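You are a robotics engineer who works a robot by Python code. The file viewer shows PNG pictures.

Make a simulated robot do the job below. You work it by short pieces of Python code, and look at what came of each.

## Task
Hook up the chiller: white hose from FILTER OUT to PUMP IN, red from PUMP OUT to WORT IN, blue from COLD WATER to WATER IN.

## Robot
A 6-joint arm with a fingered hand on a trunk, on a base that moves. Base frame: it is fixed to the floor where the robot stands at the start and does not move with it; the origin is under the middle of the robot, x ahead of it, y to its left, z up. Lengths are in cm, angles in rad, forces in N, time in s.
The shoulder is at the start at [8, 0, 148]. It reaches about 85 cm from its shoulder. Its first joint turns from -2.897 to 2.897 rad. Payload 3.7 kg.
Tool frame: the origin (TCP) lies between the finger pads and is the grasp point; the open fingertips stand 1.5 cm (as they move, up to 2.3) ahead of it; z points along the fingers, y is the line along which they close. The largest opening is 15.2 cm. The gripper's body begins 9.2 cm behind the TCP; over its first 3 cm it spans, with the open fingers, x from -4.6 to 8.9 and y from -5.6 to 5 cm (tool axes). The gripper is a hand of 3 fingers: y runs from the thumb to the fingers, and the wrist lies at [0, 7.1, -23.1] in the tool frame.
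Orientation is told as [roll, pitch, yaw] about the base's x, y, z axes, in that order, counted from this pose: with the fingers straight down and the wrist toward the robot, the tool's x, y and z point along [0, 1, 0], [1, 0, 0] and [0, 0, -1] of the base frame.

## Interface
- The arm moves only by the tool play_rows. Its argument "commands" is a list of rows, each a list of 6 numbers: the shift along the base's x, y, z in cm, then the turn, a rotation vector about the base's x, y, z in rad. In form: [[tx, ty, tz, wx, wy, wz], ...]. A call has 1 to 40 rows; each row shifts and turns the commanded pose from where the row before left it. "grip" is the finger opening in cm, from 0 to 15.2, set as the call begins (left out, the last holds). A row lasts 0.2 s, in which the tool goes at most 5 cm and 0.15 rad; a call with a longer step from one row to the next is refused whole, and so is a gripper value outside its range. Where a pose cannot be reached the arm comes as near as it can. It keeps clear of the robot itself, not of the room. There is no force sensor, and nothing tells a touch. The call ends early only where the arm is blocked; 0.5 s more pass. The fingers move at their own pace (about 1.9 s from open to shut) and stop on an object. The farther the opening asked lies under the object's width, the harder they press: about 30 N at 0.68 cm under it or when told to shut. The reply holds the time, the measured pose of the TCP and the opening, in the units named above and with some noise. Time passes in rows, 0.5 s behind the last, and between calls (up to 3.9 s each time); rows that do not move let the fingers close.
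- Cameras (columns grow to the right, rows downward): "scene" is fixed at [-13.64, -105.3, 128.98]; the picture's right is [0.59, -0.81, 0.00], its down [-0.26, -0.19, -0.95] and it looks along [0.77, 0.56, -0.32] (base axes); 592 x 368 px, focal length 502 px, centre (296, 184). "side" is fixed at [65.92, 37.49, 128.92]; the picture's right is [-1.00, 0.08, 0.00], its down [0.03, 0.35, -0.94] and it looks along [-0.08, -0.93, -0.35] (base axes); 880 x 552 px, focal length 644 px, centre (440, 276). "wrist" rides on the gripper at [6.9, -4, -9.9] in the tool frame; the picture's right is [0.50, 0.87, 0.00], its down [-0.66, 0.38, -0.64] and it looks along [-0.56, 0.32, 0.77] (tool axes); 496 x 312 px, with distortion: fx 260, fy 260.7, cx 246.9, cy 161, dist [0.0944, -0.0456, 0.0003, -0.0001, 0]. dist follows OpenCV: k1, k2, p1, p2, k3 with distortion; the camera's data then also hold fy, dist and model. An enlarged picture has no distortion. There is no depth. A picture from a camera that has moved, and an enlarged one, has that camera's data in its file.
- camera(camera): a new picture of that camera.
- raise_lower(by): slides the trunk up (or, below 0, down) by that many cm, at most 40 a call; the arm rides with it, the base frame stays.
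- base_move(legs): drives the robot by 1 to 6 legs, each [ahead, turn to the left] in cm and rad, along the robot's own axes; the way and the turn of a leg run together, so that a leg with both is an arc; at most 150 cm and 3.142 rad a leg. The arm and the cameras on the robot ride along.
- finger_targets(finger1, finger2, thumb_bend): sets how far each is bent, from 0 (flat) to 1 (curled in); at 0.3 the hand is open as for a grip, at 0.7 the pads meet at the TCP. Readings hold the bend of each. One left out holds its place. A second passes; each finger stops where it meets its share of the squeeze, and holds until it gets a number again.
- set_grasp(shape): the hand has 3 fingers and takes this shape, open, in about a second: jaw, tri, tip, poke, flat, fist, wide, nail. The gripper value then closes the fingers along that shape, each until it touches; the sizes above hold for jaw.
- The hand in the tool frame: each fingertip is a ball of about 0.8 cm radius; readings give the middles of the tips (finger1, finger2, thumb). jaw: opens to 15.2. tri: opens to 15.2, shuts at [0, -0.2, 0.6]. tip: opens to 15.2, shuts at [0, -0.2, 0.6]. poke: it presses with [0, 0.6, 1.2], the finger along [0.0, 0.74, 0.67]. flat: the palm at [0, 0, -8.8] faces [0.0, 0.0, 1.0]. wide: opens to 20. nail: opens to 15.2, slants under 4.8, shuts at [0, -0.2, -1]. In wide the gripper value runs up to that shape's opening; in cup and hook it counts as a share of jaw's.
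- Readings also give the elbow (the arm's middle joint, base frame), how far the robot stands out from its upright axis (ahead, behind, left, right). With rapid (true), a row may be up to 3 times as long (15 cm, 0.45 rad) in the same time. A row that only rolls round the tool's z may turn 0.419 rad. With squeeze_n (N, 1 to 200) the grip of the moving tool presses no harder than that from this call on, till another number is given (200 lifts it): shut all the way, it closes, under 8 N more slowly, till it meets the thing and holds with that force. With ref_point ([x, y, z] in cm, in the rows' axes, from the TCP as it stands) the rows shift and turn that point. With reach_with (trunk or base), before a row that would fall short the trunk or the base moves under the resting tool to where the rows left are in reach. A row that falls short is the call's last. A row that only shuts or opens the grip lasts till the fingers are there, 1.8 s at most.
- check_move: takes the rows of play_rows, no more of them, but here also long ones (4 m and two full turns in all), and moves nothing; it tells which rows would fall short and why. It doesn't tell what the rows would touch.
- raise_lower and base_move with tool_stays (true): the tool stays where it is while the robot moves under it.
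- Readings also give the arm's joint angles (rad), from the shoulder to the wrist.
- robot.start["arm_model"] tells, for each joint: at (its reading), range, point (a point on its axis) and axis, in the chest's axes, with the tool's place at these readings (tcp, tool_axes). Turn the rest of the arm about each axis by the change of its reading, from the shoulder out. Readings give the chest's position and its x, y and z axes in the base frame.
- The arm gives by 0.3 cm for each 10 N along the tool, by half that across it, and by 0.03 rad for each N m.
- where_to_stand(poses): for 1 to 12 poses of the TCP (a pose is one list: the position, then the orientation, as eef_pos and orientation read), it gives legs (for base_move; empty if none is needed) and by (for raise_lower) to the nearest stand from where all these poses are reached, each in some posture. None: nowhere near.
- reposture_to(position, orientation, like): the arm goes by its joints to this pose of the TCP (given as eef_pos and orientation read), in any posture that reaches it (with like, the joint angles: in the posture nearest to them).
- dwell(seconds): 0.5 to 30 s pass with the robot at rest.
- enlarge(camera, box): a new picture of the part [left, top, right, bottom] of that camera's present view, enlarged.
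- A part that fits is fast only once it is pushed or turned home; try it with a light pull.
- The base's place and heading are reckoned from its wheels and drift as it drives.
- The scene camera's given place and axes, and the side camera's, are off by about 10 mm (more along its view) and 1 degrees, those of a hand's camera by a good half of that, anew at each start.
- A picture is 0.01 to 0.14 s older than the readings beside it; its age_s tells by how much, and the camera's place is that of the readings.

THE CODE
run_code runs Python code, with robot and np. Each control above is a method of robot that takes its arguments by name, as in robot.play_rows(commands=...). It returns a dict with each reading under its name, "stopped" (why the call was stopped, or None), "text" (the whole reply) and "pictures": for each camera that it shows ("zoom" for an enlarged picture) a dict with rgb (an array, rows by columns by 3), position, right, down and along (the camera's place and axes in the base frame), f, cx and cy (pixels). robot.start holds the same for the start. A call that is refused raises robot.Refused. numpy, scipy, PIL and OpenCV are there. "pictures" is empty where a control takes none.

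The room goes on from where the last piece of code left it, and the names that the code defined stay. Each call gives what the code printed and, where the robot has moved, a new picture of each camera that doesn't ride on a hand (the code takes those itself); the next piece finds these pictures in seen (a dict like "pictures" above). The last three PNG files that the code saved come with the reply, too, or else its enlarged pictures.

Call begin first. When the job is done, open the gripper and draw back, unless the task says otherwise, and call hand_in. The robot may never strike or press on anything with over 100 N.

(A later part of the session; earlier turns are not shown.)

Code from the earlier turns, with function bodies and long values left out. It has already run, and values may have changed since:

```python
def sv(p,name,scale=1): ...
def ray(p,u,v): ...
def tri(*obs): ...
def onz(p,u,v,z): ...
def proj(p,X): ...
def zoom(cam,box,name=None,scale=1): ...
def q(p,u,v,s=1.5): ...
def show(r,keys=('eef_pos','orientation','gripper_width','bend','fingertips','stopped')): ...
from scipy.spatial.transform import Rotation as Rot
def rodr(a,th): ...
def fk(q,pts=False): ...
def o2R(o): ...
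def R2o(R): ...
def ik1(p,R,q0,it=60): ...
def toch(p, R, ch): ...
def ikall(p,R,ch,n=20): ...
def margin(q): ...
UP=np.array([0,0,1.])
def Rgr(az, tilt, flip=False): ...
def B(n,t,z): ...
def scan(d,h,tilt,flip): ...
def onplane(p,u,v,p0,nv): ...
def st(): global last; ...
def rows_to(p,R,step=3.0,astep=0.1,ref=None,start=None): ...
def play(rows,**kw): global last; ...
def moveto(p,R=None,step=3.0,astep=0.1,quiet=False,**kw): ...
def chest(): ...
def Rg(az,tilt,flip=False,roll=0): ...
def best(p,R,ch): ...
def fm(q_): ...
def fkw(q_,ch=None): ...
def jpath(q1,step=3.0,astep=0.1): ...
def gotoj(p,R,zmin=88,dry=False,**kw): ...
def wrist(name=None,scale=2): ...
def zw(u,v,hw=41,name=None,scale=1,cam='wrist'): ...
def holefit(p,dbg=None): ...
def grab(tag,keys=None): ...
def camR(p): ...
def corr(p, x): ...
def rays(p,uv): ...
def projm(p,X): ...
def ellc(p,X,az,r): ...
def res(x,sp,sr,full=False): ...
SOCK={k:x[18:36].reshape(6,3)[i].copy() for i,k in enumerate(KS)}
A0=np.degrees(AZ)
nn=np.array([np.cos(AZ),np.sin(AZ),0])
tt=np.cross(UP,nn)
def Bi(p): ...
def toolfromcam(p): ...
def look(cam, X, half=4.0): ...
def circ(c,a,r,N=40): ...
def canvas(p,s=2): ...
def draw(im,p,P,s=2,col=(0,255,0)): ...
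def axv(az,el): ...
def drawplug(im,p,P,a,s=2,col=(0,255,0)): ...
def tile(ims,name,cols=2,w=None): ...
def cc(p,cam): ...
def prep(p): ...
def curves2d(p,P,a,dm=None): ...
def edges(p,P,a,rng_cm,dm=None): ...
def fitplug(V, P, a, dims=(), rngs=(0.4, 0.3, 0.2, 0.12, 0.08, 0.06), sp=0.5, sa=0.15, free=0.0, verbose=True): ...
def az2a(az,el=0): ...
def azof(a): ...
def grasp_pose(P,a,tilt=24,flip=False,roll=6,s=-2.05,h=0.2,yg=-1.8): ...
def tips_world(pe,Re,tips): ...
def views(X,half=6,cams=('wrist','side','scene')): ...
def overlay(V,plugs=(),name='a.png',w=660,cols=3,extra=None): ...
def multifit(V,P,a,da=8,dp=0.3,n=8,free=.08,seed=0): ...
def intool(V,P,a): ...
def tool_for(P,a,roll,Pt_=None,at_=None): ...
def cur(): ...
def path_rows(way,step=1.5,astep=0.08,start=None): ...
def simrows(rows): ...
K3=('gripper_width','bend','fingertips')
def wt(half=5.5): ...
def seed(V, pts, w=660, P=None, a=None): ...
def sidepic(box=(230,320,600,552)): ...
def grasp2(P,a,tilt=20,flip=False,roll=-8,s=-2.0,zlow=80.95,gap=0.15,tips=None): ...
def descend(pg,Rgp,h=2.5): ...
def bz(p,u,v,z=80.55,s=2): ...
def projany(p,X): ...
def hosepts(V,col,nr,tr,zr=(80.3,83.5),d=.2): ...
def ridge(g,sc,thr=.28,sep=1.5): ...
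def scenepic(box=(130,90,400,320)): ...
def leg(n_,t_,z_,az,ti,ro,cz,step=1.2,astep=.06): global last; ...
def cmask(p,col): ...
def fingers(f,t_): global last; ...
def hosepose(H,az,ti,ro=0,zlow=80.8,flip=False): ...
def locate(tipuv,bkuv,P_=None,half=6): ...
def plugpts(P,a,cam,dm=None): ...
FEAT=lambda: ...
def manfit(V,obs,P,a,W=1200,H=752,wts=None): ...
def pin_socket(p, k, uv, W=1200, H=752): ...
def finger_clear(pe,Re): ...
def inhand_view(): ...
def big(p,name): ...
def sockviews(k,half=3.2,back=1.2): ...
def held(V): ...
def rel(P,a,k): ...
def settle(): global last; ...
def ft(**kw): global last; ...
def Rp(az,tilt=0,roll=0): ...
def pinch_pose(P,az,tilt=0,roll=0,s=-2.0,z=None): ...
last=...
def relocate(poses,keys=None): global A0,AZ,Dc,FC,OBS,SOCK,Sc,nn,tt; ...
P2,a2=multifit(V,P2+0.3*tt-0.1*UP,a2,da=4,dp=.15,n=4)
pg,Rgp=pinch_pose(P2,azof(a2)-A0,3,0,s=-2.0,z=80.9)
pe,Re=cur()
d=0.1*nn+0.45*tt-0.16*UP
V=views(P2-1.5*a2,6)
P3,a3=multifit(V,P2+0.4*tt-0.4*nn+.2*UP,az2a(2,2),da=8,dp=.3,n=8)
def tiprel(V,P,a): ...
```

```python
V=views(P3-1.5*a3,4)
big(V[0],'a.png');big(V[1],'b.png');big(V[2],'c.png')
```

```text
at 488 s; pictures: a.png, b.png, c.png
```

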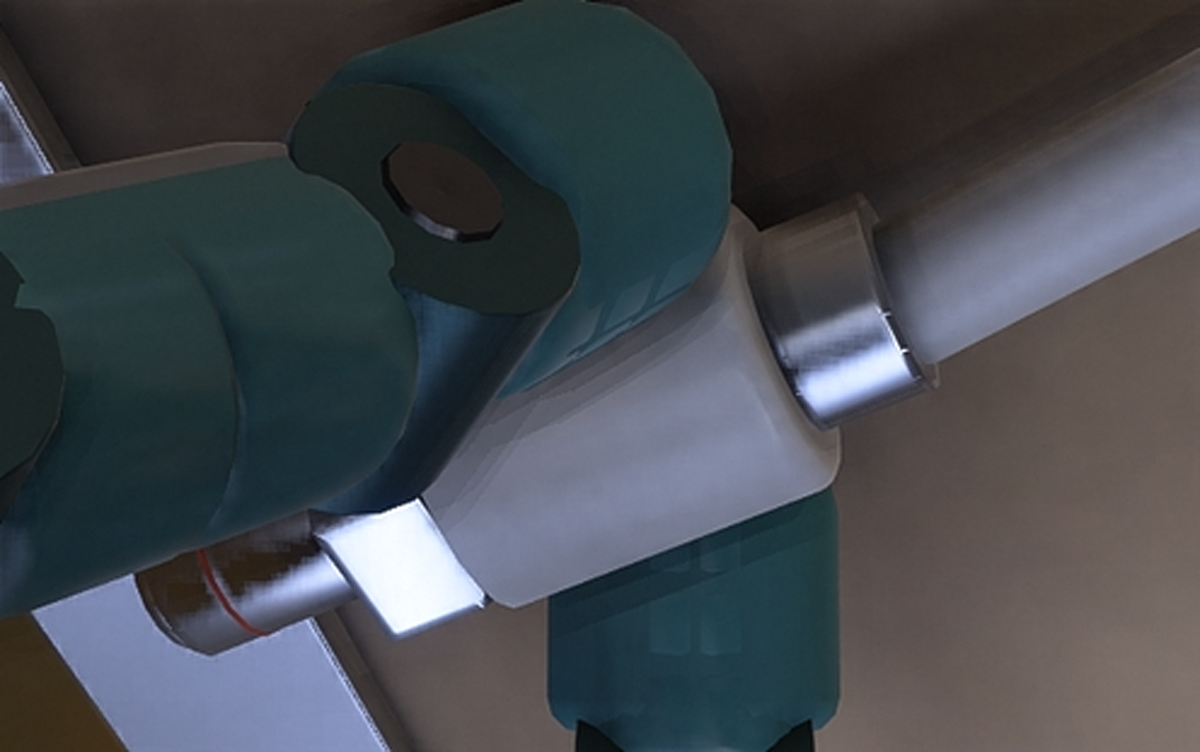

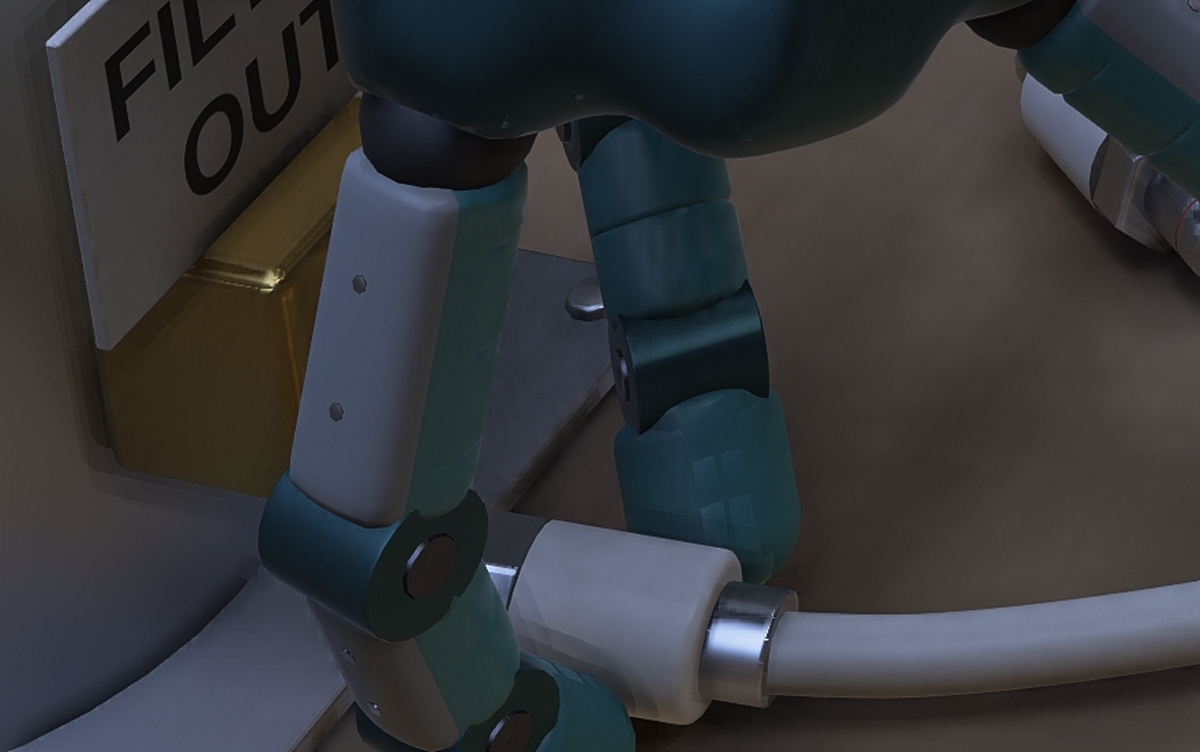

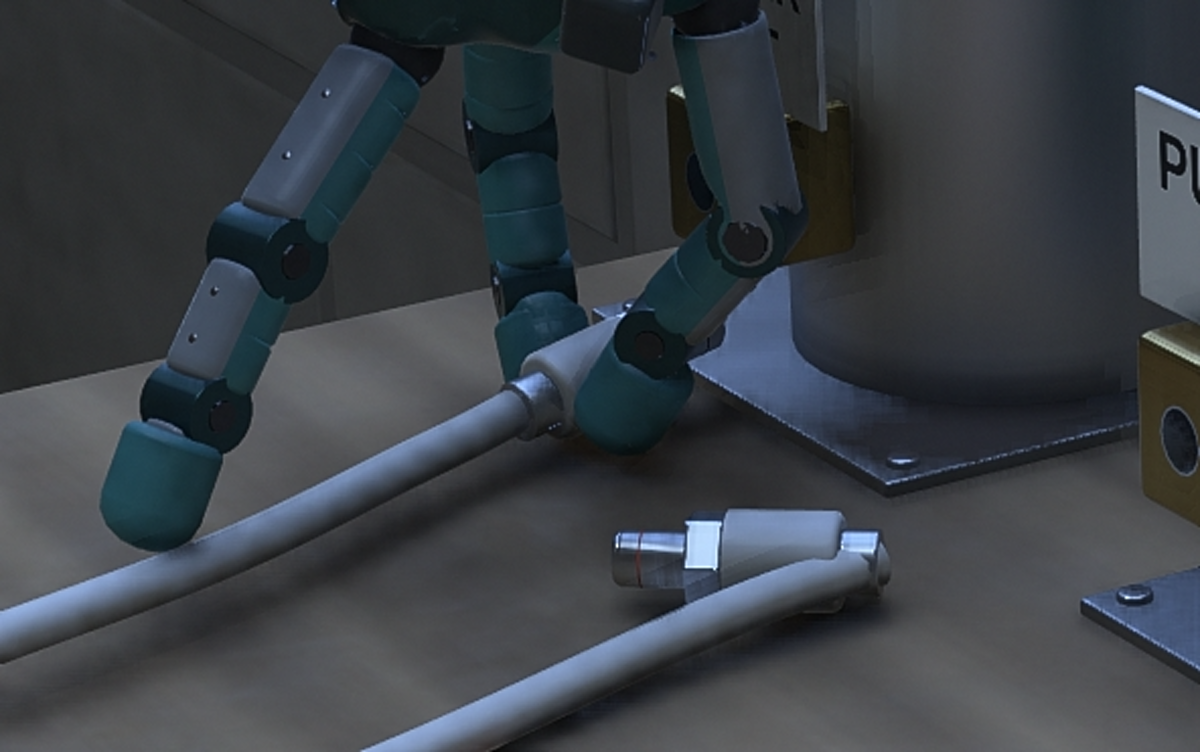

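```python
obs=[(0,'S',[(540,598),(680,545),(810,495)]),(0,'F',[(770,228),(855,198),(850,420),(925,390)]),(0,'Pn',[(240,645),(340,605)]),(0,'ring',[(205,560),(222,600),(255,632)]),(0,'fb',[(866,215),(884,300),(920,380)]),(0,'sf',[(428,500),(460,560),(490,597)]),(0,'fj',[(752,280),(775,360),(810,415)]),
(1,'S',[(570,521),(650,535),(720,548),(650,718),(680,724)]),(1,'F',[(745,582),(790,590),(720,699),(755,706)]),(1,'sf',[(545,525),(520,575)]),(1,'fb',[(786,600),(770,640),(766,690)]),
(2,'S',[(540,350),(600,320)]),(2,'F',[(515,380),(535,372)]),(2,'fb',[(510,388),(528,402),(530,430)])]
P3,a3=manfit(V,obs,P3,a3)
Pt,at=intool(V,P3,a3);tiprel(V,P3,a3)
overlay(V,[(P3,a3)],'b.png')
```

```text
man [83.08 13.89 81.9 ] az 10.7 el 6.4 rms 0.086 [0.045, 0.085, 0.154]
in tool [-2.93 -0.78 -0.07] [-0.833, -0.551, -0.056]
  s -14.20 lat -1.74 up 2.02  r 2.67
  s -1.66 lat 1.77 up -0.72  r 1.91
  s -2.57 lat -1.44 up -0.42  r 1.50
at 488 s; pictures: b.png
```

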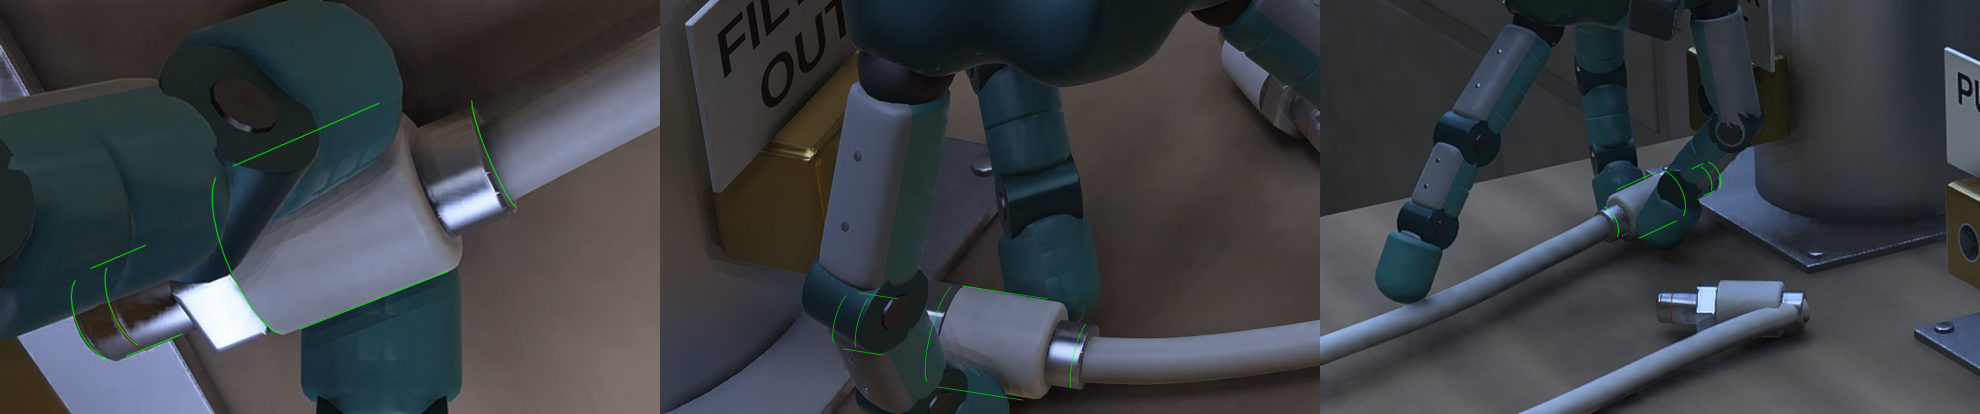

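```python
d=-6*nn+0.4*UP
play([[*(d/8),0,0,0]]*8);show(last,K3)
pe,Re=cur();V=views(pe+Re@(Pt-1.5*at),4)
overlay(V,[held(V)],'b.png')
```

```text
{'gripper_width': 10.42, 'bend': [0.01, 0.57, 0.69], 'fingertips': [[9.94, 5.67, -1.31], [-2.67, 1.49, 1.02], [-0.04, -0.58, 0.42]]}
at 491 s; pictures: scene, side, b.png
```

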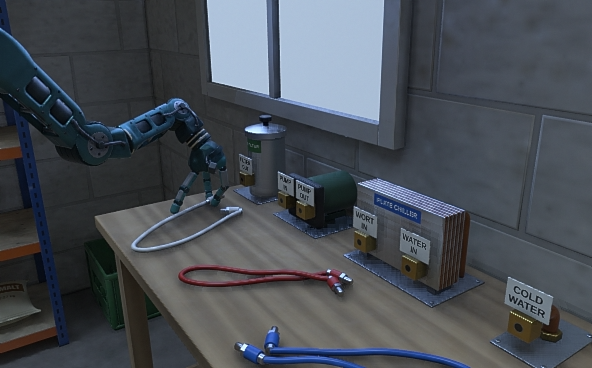

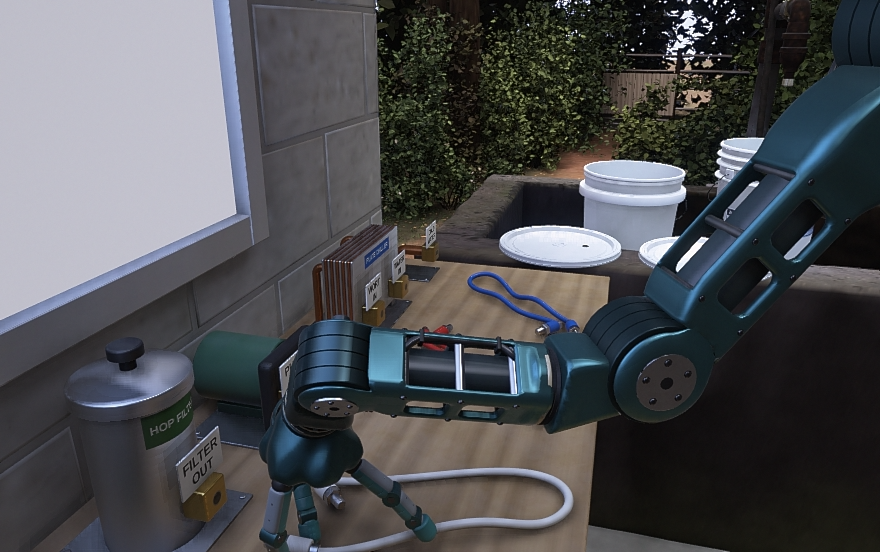

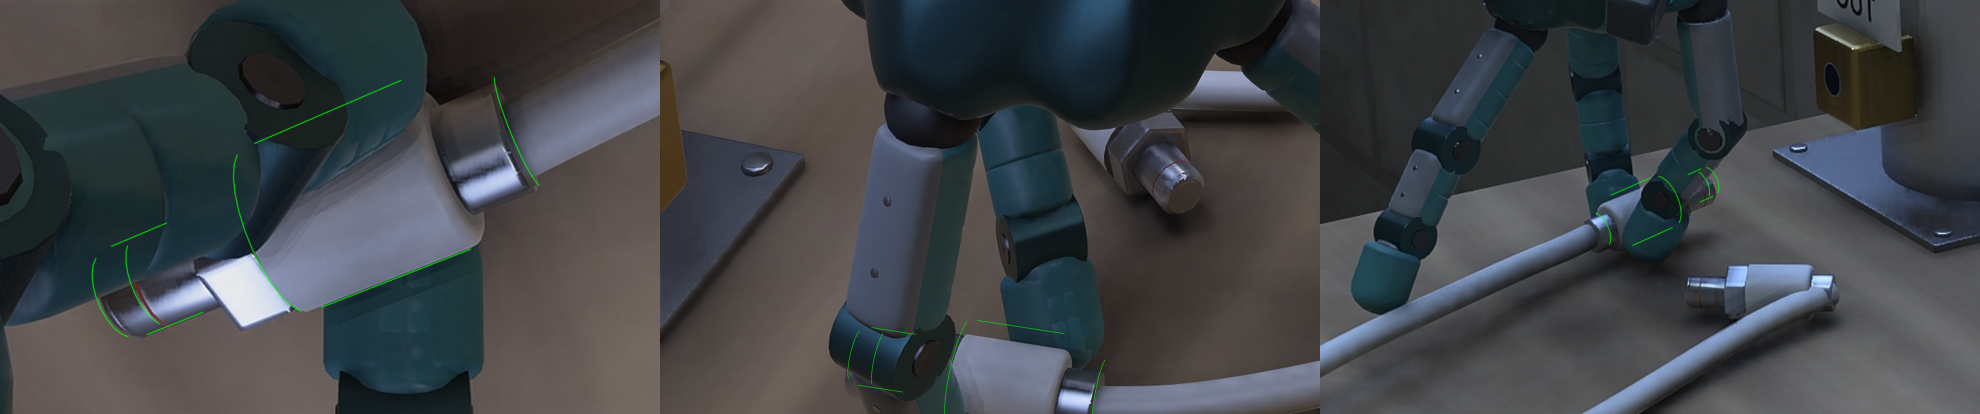

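```python
def tool_for2(P,a,roll=0,Pt_=None,at_=None):
    Pt_=Pt if Pt_ is None else Pt_;at_=at if at_ is None else at_
    u=np.array([0,0,-1.]);u=u-at_*(u@at_);u/=np.linalg.norm(u)
    Ft=np.array([at_,np.cross(u,at_),u]).T
    uw=UP-a*(UP@a);uw/=np.linalg.norm(uw)
    Fw=rodr(a,np.radians(roll))@np.array([a,np.cross(uw,a),uw]).T
    R=Fw@Ft.T;return P-R@Pt_,R
p,R=tool_for2(SOCK['filter']-5.5*nn,nn)
rows=path_rows([(p,R)],step=.8,astep=.04)
if simrows(rows):
    play(rows);show(last,K3)
    pe,Re=cur();V=views(pe+Re@(Pt-1.5*at),4)
    overlay(V,[held(V)],'d.png');big(V[0],'a.png');big(V[1],'b.png');big(V[2],'c.png')
```

```text
sim ok: rows 6 min margin 0.37 elbow z 104.0 q [-0.41  0.74  1.   -0.67 -1.63 -1.84]
{'gripper_width': 10.6, 'bend': [0.01, 0.57, 0.67], 'fingertips': [[9.94, 5.67, -1.31], [-2.48, 1.3, 1.16], [-0.01, -0.94, 0.43]]}
at 496 s; pictures: scene, side, a.png, b.png, c.png
```

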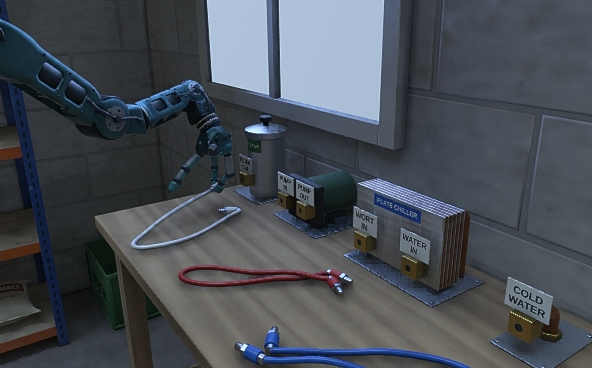

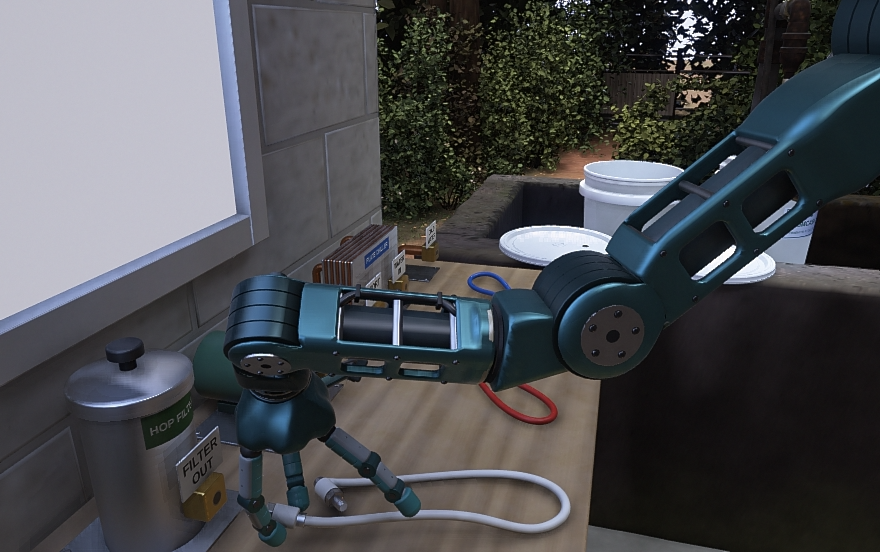

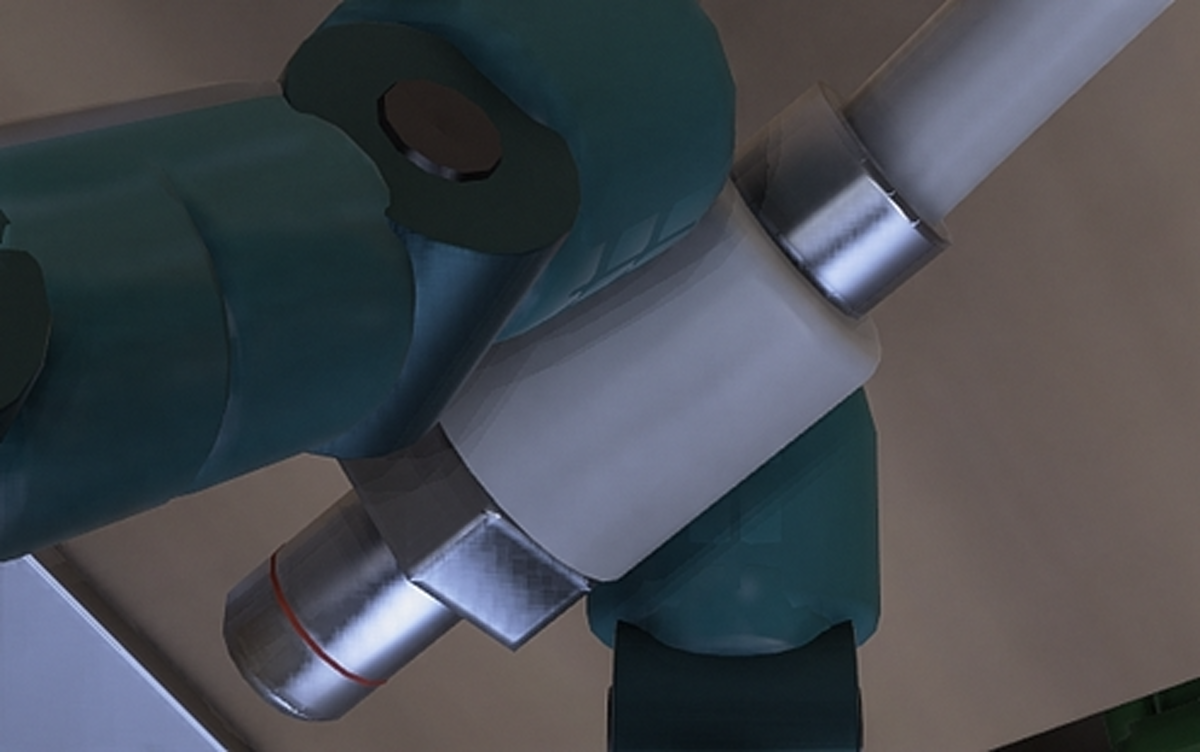

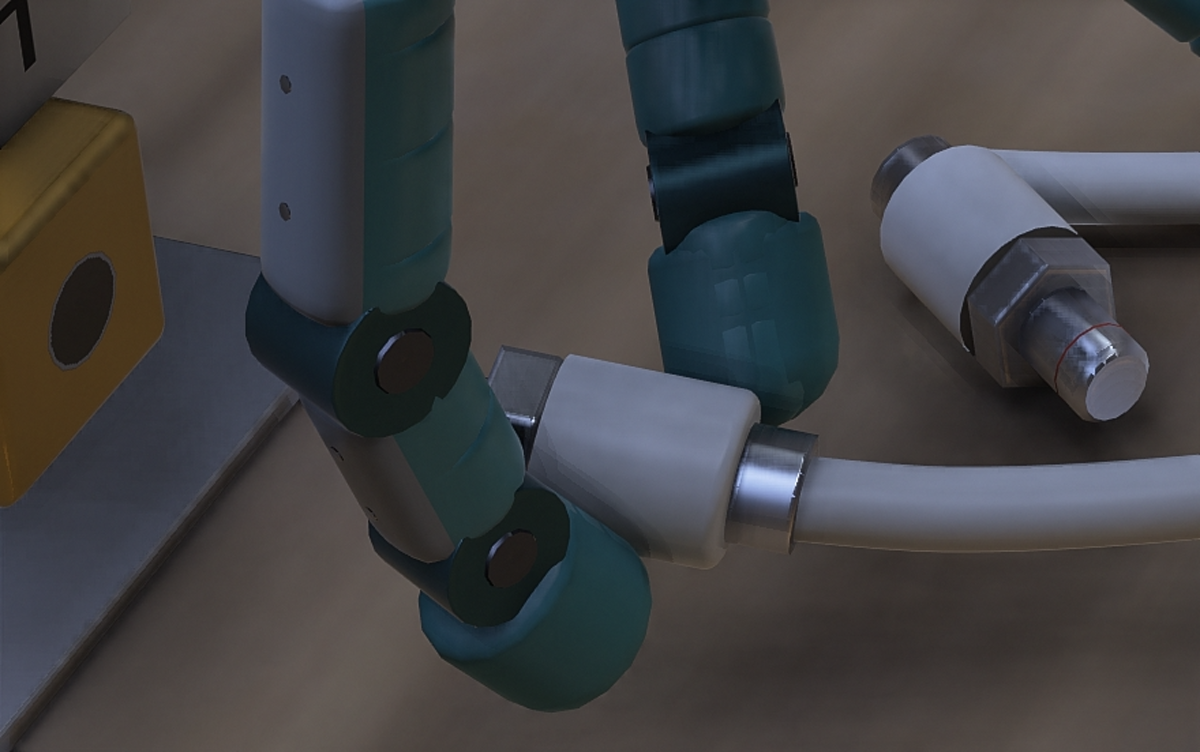

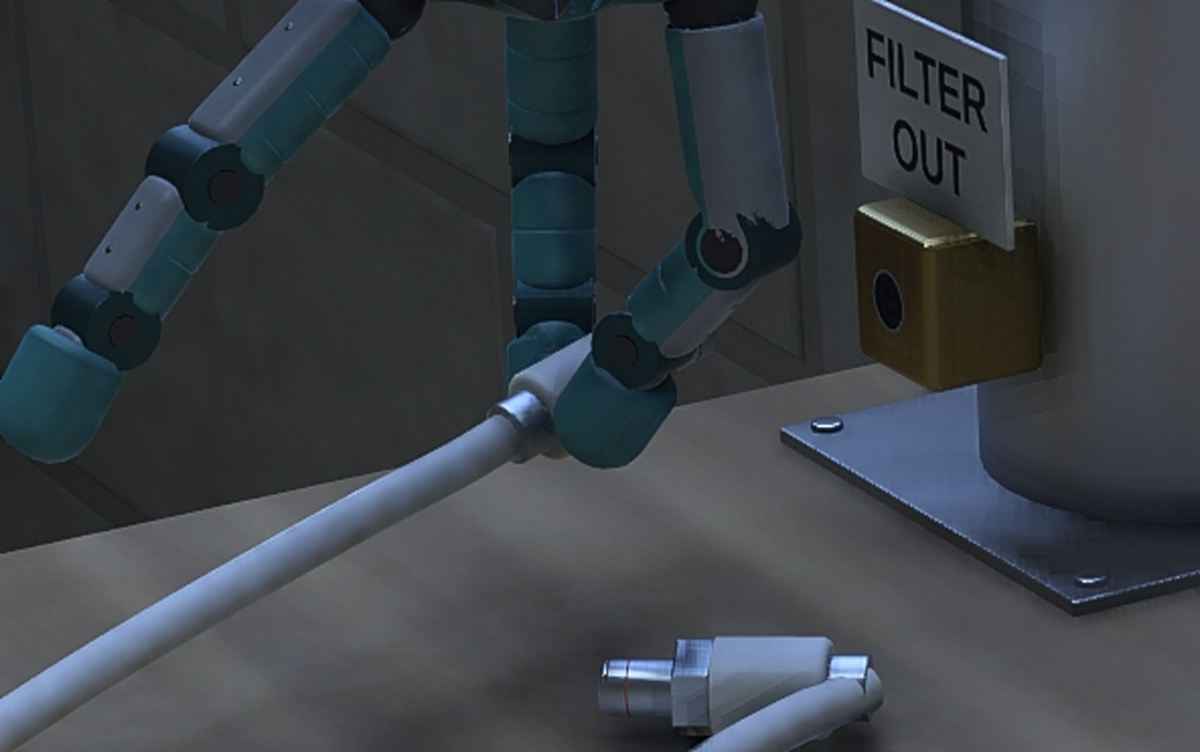

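```python
obs=[(0,'S',[(640,565),(740,485),(860,387)]),(0,'F',[(745,143),(812,88),(875,305),(940,252)]),(0,'Pn',[(340,502),(290,538),(370,692),(450,628)]),(0,'ring',[(273,570),(295,625),(340,667),(375,683)]),(0,'fb',[(828,95),(880,180),(940,238)]),(0,'sf',[(442,428),(495,510),(580,573)]),(0,'fj',[(740,190),(790,255),(845,312)]),
(1,'S',[(580,356),(660,372),(740,390),(660,560),(700,567)]),(1,'F',[(770,427),(812,435),(740,543),(780,552)]),(1,'sf',[(565,362),(548,395),(535,440)]),(1,'fb',[(815,445),(800,490),(791,540)]),(1,'fj',[(752,430),(735,480),(726,530)]),
(2,'S',[(530,367),(585,337)]),(2,'F',[(497,404),(520,392)]),(2,'fb',[(495,412),(518,425),(526,450)])]
P3,a3=manfit(V,obs,*held(V))
Pt,at=intool(V,P3,a3);tiprel(V,P3,a3)
overlay(V,[(P3,a3)],'b.png',extra=[circ(SOCK['filter'],nn,.73)])
```

```text
man [78.33 13.84 85.51] az 12.8 el 10.8 rms 0.075 [0.031, 0.072, 0.163]
in tool [-3.19 -0.36 -0.27] [-0.908, -0.34, -0.244]
  s -13.72 lat 1.01 up 4.53  r 4.64
  s -1.56 lat 1.31 up -1.08  r 1.70
  s -2.86 lat -1.66 up -0.02  r 1.66
at 496 s; pictures: b.png
```

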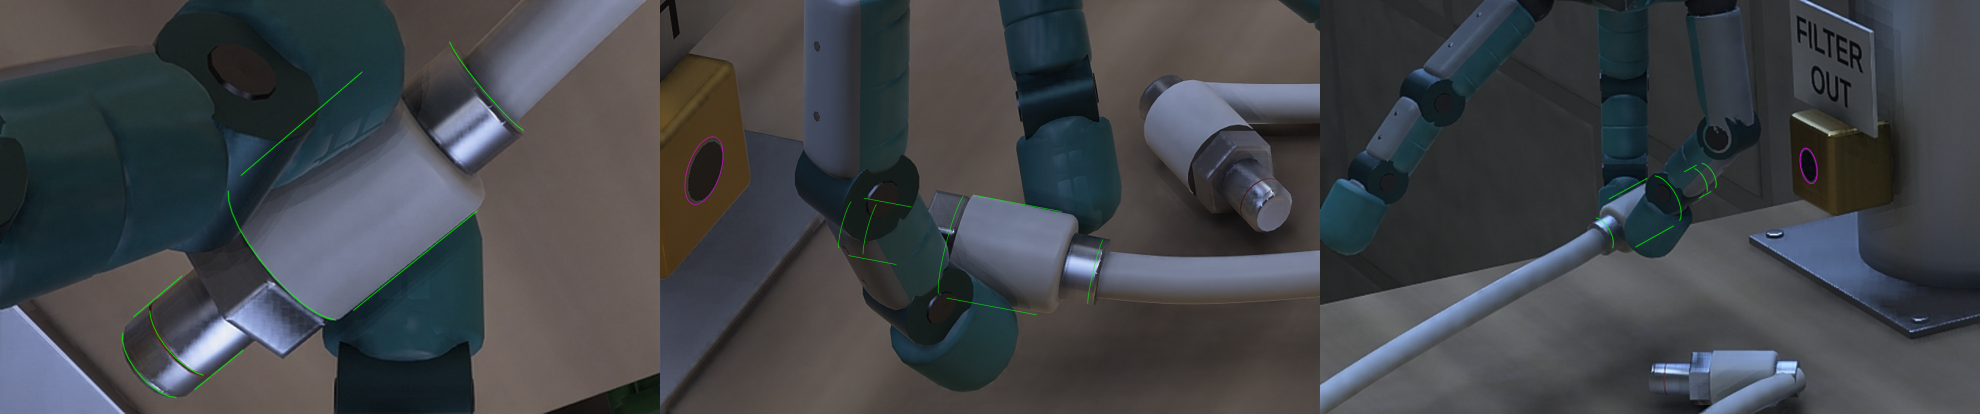

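```python
p,R=tool_for2(SOCK['filter']-5.0*nn,nn)
rows=path_rows([(p,R)],step=.6,astep=.04)
if simrows(rows):
    play(rows);show(last,K3)
    pe,Re=cur();V=views(pe+Re@(Pt-1.5*at),4)
    rel(*held(V),'filter')
    overlay(V,[held(V)],'d.png',extra=[circ(SOCK['filter'],nn,.73)])
```

```text
IK fails at [75.97 12.46 85.98] [-0.39  1.27  0.03 -0.62 -1.37 -1.44]
at 496 s; pictures: none, as the robot has not moved
```

```python
a_=az2a(0,9);p,R=tool_for2(SOCK['filter']-3.4*nn-1.6*a_,a_)
rows=path_rows([(p,R)],step=.6,astep=.04)
if simrows(rows):
    play(rows);show(last,K3)
    pe,Re=cur();V=views(pe+Re@(Pt-1.5*at),4)
    rel(*held(V),'filter')
    overlay(V,[held(V)],'d.png',extra=[circ(SOCK['filter'],nn,.73)])
```

```text
sim ok: rows 6 min margin 0.32 elbow z 108.5 q [-0.41  0.87  0.72 -0.67 -1.68 -1.6 ]
{'gripper_width': 10.6, 'bend': [0.01, 0.57, 0.67], 'fingertips': [[9.94, 5.67, -1.31], [-2.48, 1.3, 1.16], [-0.01, -0.94, 0.43]]}
nut [-5.03 -0.02 -0.3 ] tip [-3.45 -0.03 -0.05] az -0.0 el 8.8
at 498 s; pictures: scene, side, d.png
```

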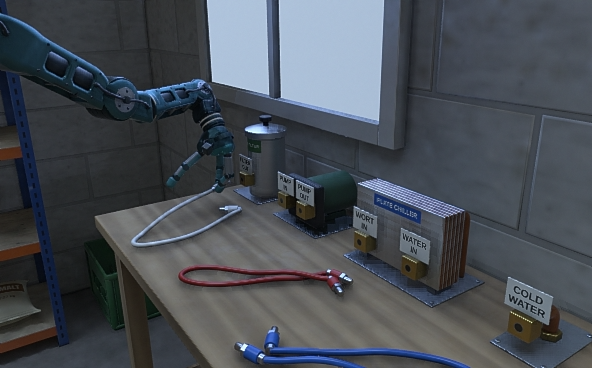

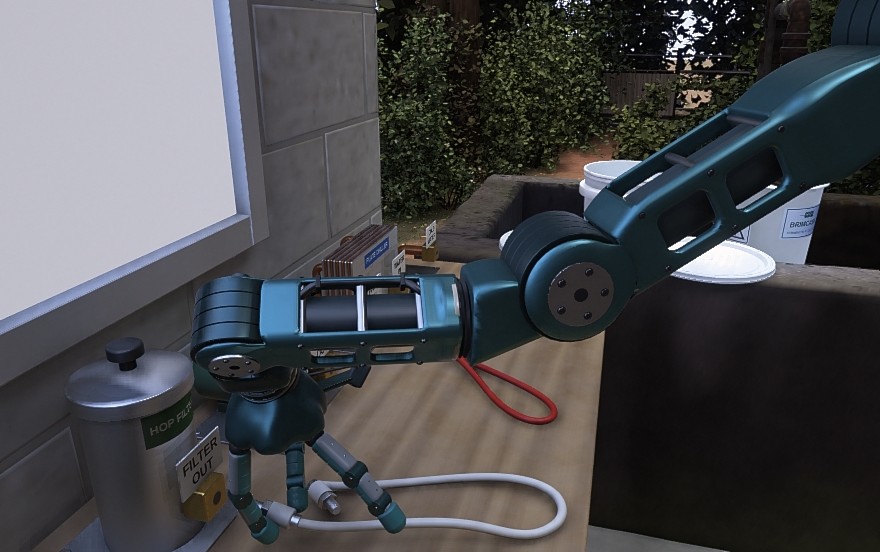

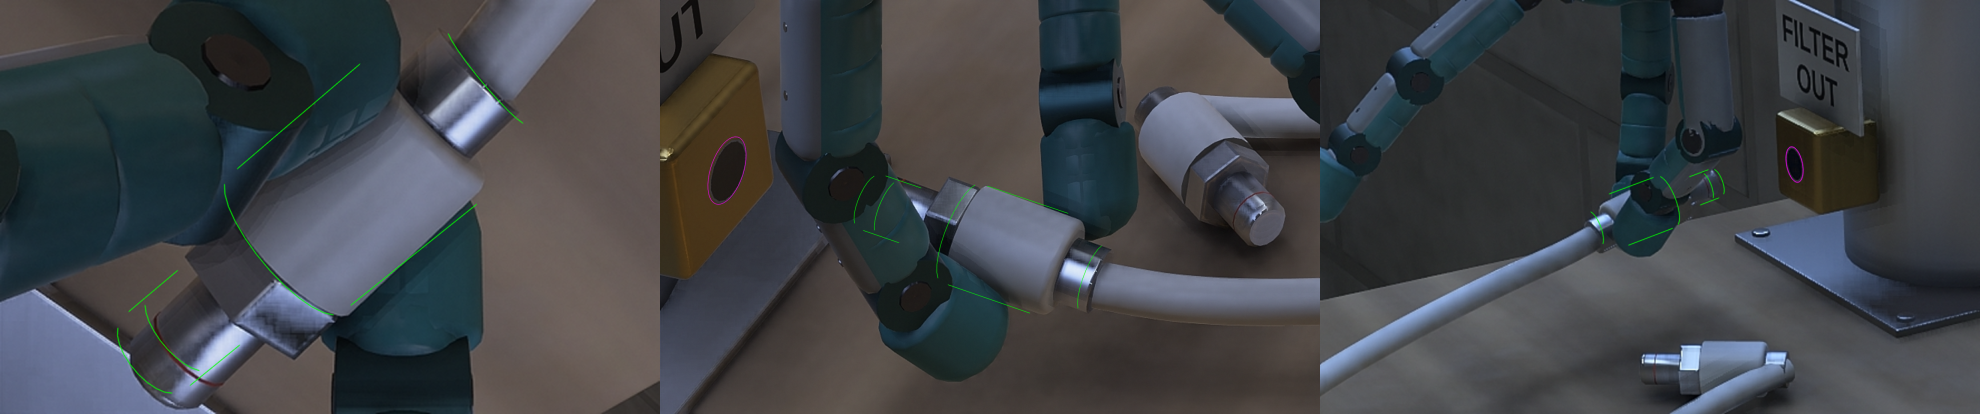

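```python
V0=V
last=robot.dwell(seconds=3);show(last,K3)
V=views(pe+Re@(Pt-1.5*at),4)
tile([canvas(V0[0]),canvas(V0[1]),canvas(V[0]),canvas(V[1])],'a.png',cols=2,w=800)
```

```text
{'gripper_width': 10.6, 'bend': [0.01, 0.57, 0.67], 'fingertips': [[9.94, 5.67, -1.31], [-2.48, 1.3, 1.16], [-0.01, -0.94, 0.43]]}
at 501 s; pictures: scene, side, a.png
```

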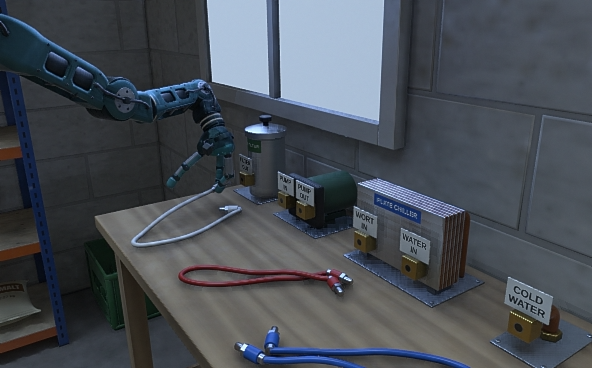

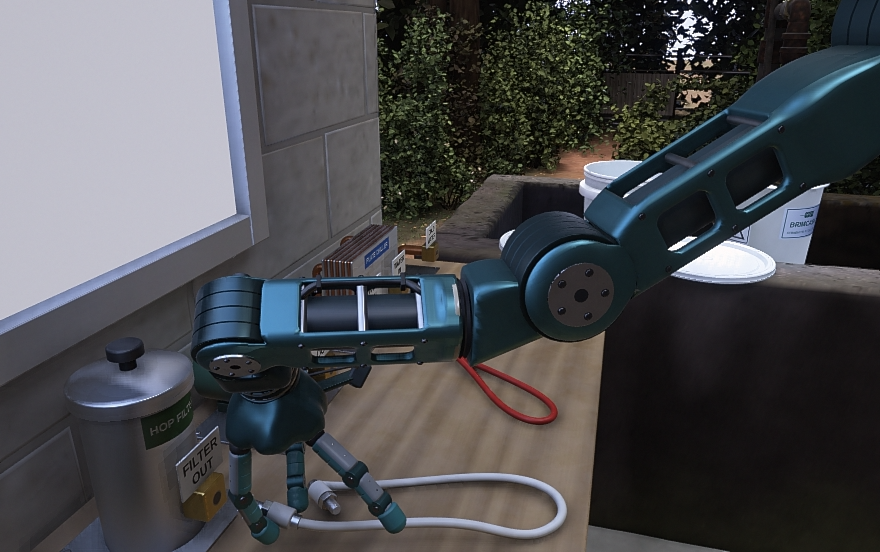

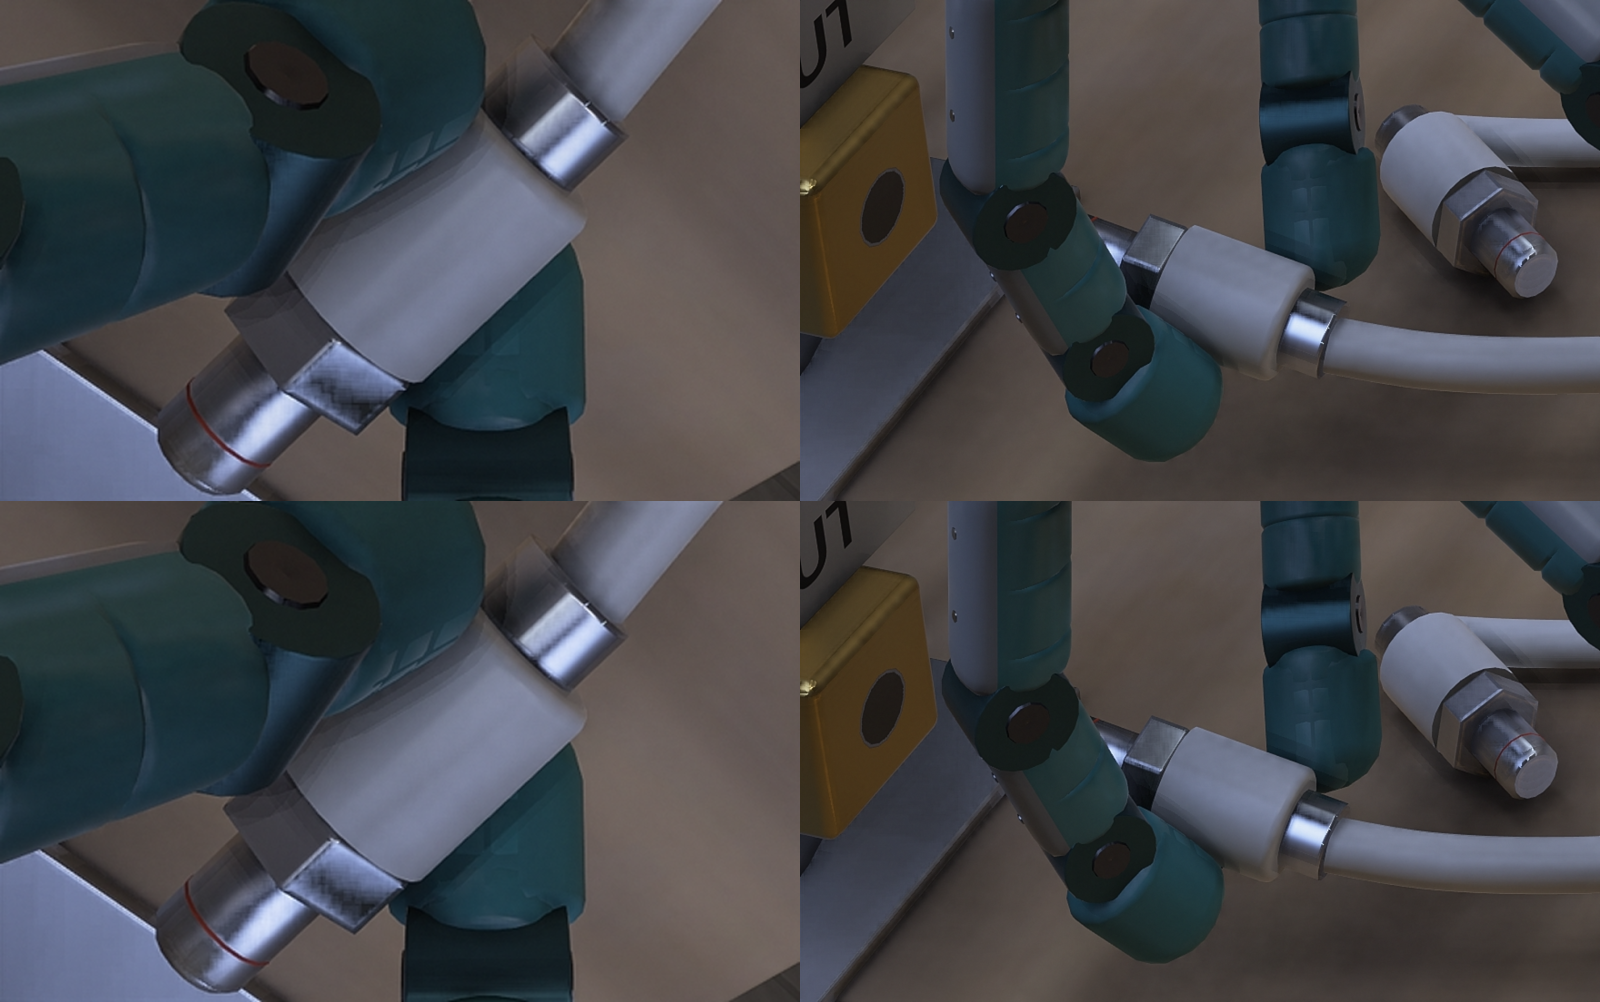

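```python
P3,a3=held(V)
P3,a3=multifit(V,P3,az2a(2,14),da=4,dp=.15,n=8)
Pt,at=intool(V,P3,a3);tiprel(V,P3,a3);rel(P3,a3,'filter')
overlay(V,[(P3,a3)],'b.png',extra=[circ(SOCK['filter'],nn,.73)],w=880,cols=2)
```

```text
score 79.9 P [78.88 13.39 85.33] az 2.5 el 13.3 n [57, 33, 35] off [-0.01, 0.11, 0.15, -0.09, -0.05, 0.01] {}
in tool [-3.21 -0.25 -0.24] [-0.901, -0.293, -0.319]
  s -13.24 lat 1.53 up 5.60  r 5.81
  s -1.55 lat 1.25 up -0.94  r 1.57
  s -2.89 lat -1.65 up 0.26  r 1.67
nut [-5.07  0.07 -0.34] tip [-3.51  0.14  0.03] az 2.5 el 13.3
at 501 s; pictures: b.png
```

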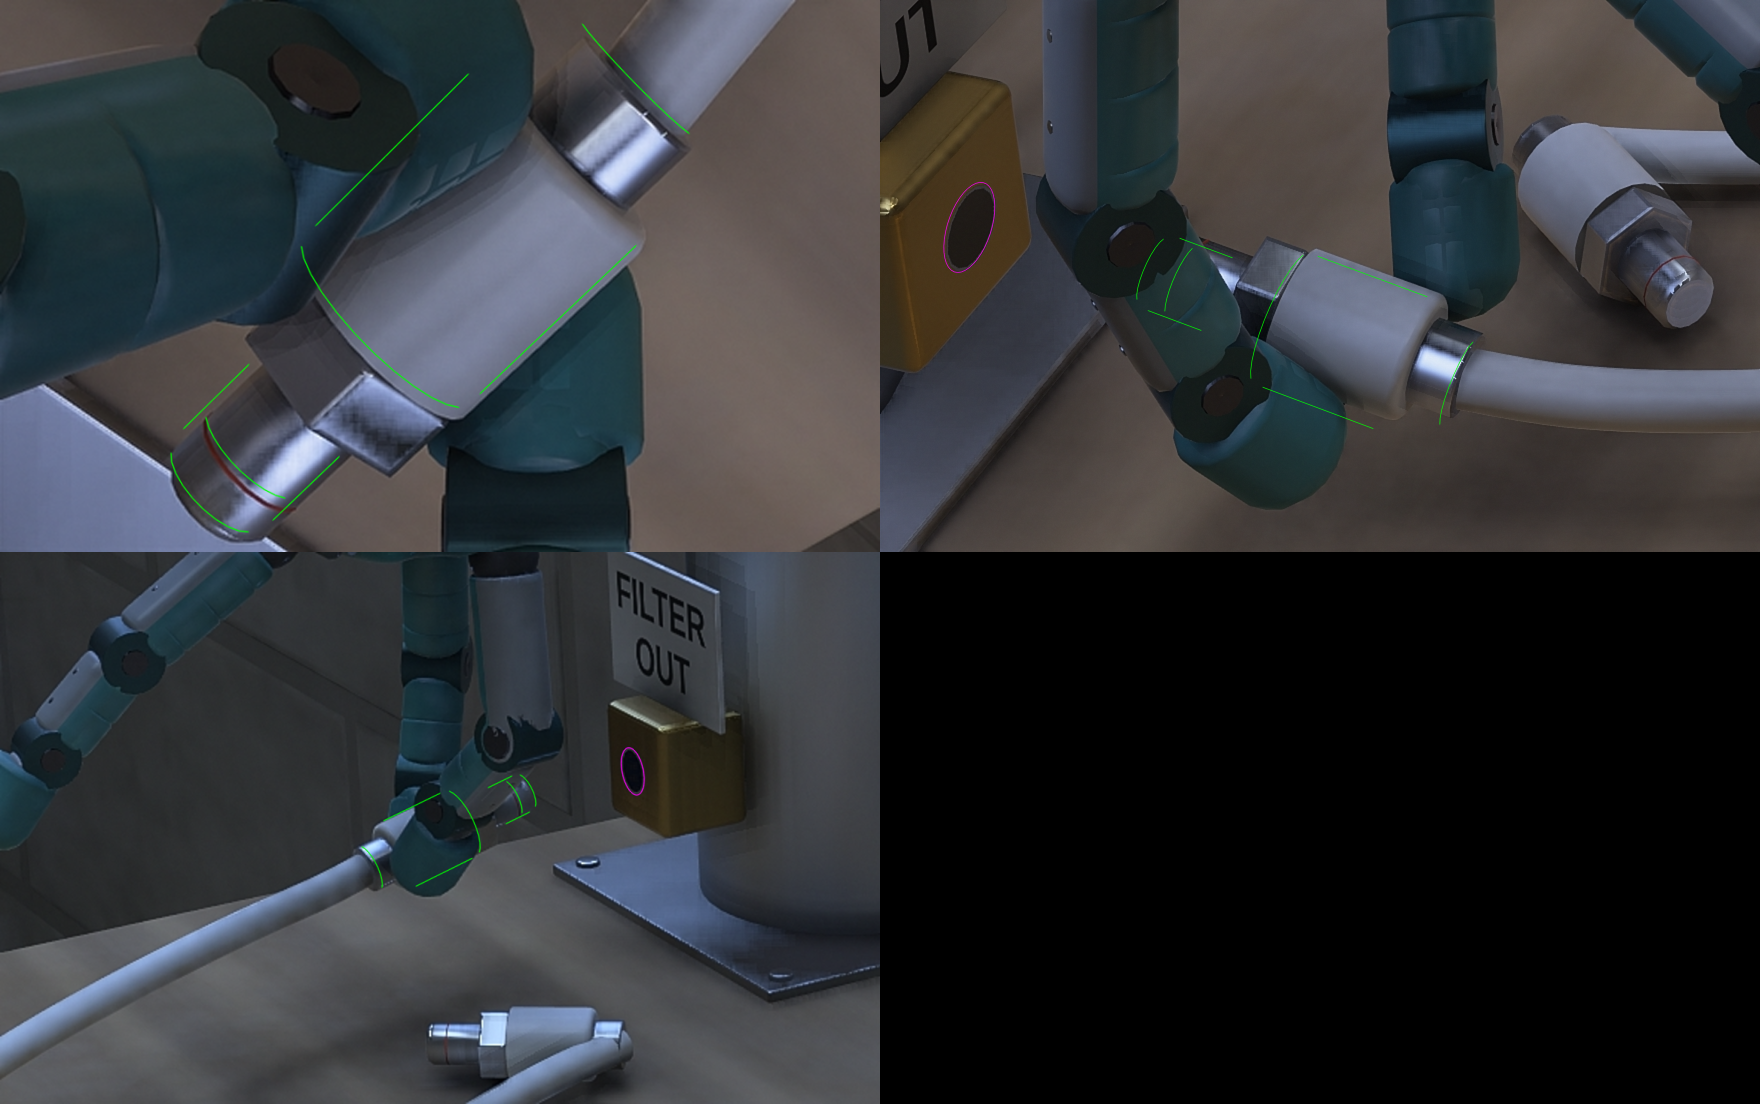

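```python
last=robot.raise_lower(by=-8,tool_stays=True);show(last,('eef_pos','stopped','joint angles','chest position','elbow'))
a_=az2a(0,12);p,R=tool_for2(SOCK['filter']-0.8*nn-1.6*a_,a_)
rows=path_rows([(p,R)],step=.5,astep=.03)
simrows(rows+[[*(nn*.5),0,0,0]]*6)
if simrows(rows):
    play(rows);show(last,K3)
    pe,Re=cur();V=[look('wrist',pe+Re@(Pt-0.3*at),4.2),look('side',SOCK['filter']-1.5*nn,3),look('scene',SOCK['filter']-1.5*nn,3)]
    rel(*held(V),'filter')
    overlay(V,[held(V)],'d.png',extra=[circ(SOCK['filter'],nn,.73)],w=880,cols=2)
```

```text
{'eef_pos': [75.44, -14.85, 85.37], 'stopped': None, 'joint angles': [-0.408, 0.885, 0.0, 0.993, -0.707, -1.906, -1.787], 'chest position': [15.29, -8.41, 122.9], 'elbow': [51.73, -10.0, 103.94]}
IK fails at [79.87 12.63 85.48] [-0.38  1.24  0.21 -0.65 -1.61 -1.52]
sim ok: rows 6 min margin 0.12 elbow z 104.8 q [-0.39  1.06  0.62 -0.67 -1.79 -1.65]
{'gripper_width': 10.6, 'bend': [0.01, 0.57, 0.67], 'fingertips': [[9.94, 5.67, -1.31], [-2.48, 1.3, 1.16], [-0.01, -0.94, 0.43]]}
nut [-2.51  0.02 -0.31] tip [-0.95  0.02  0.03] az -0.2 el 12.3
at 504 s; pictures: scene, side, d.png
```

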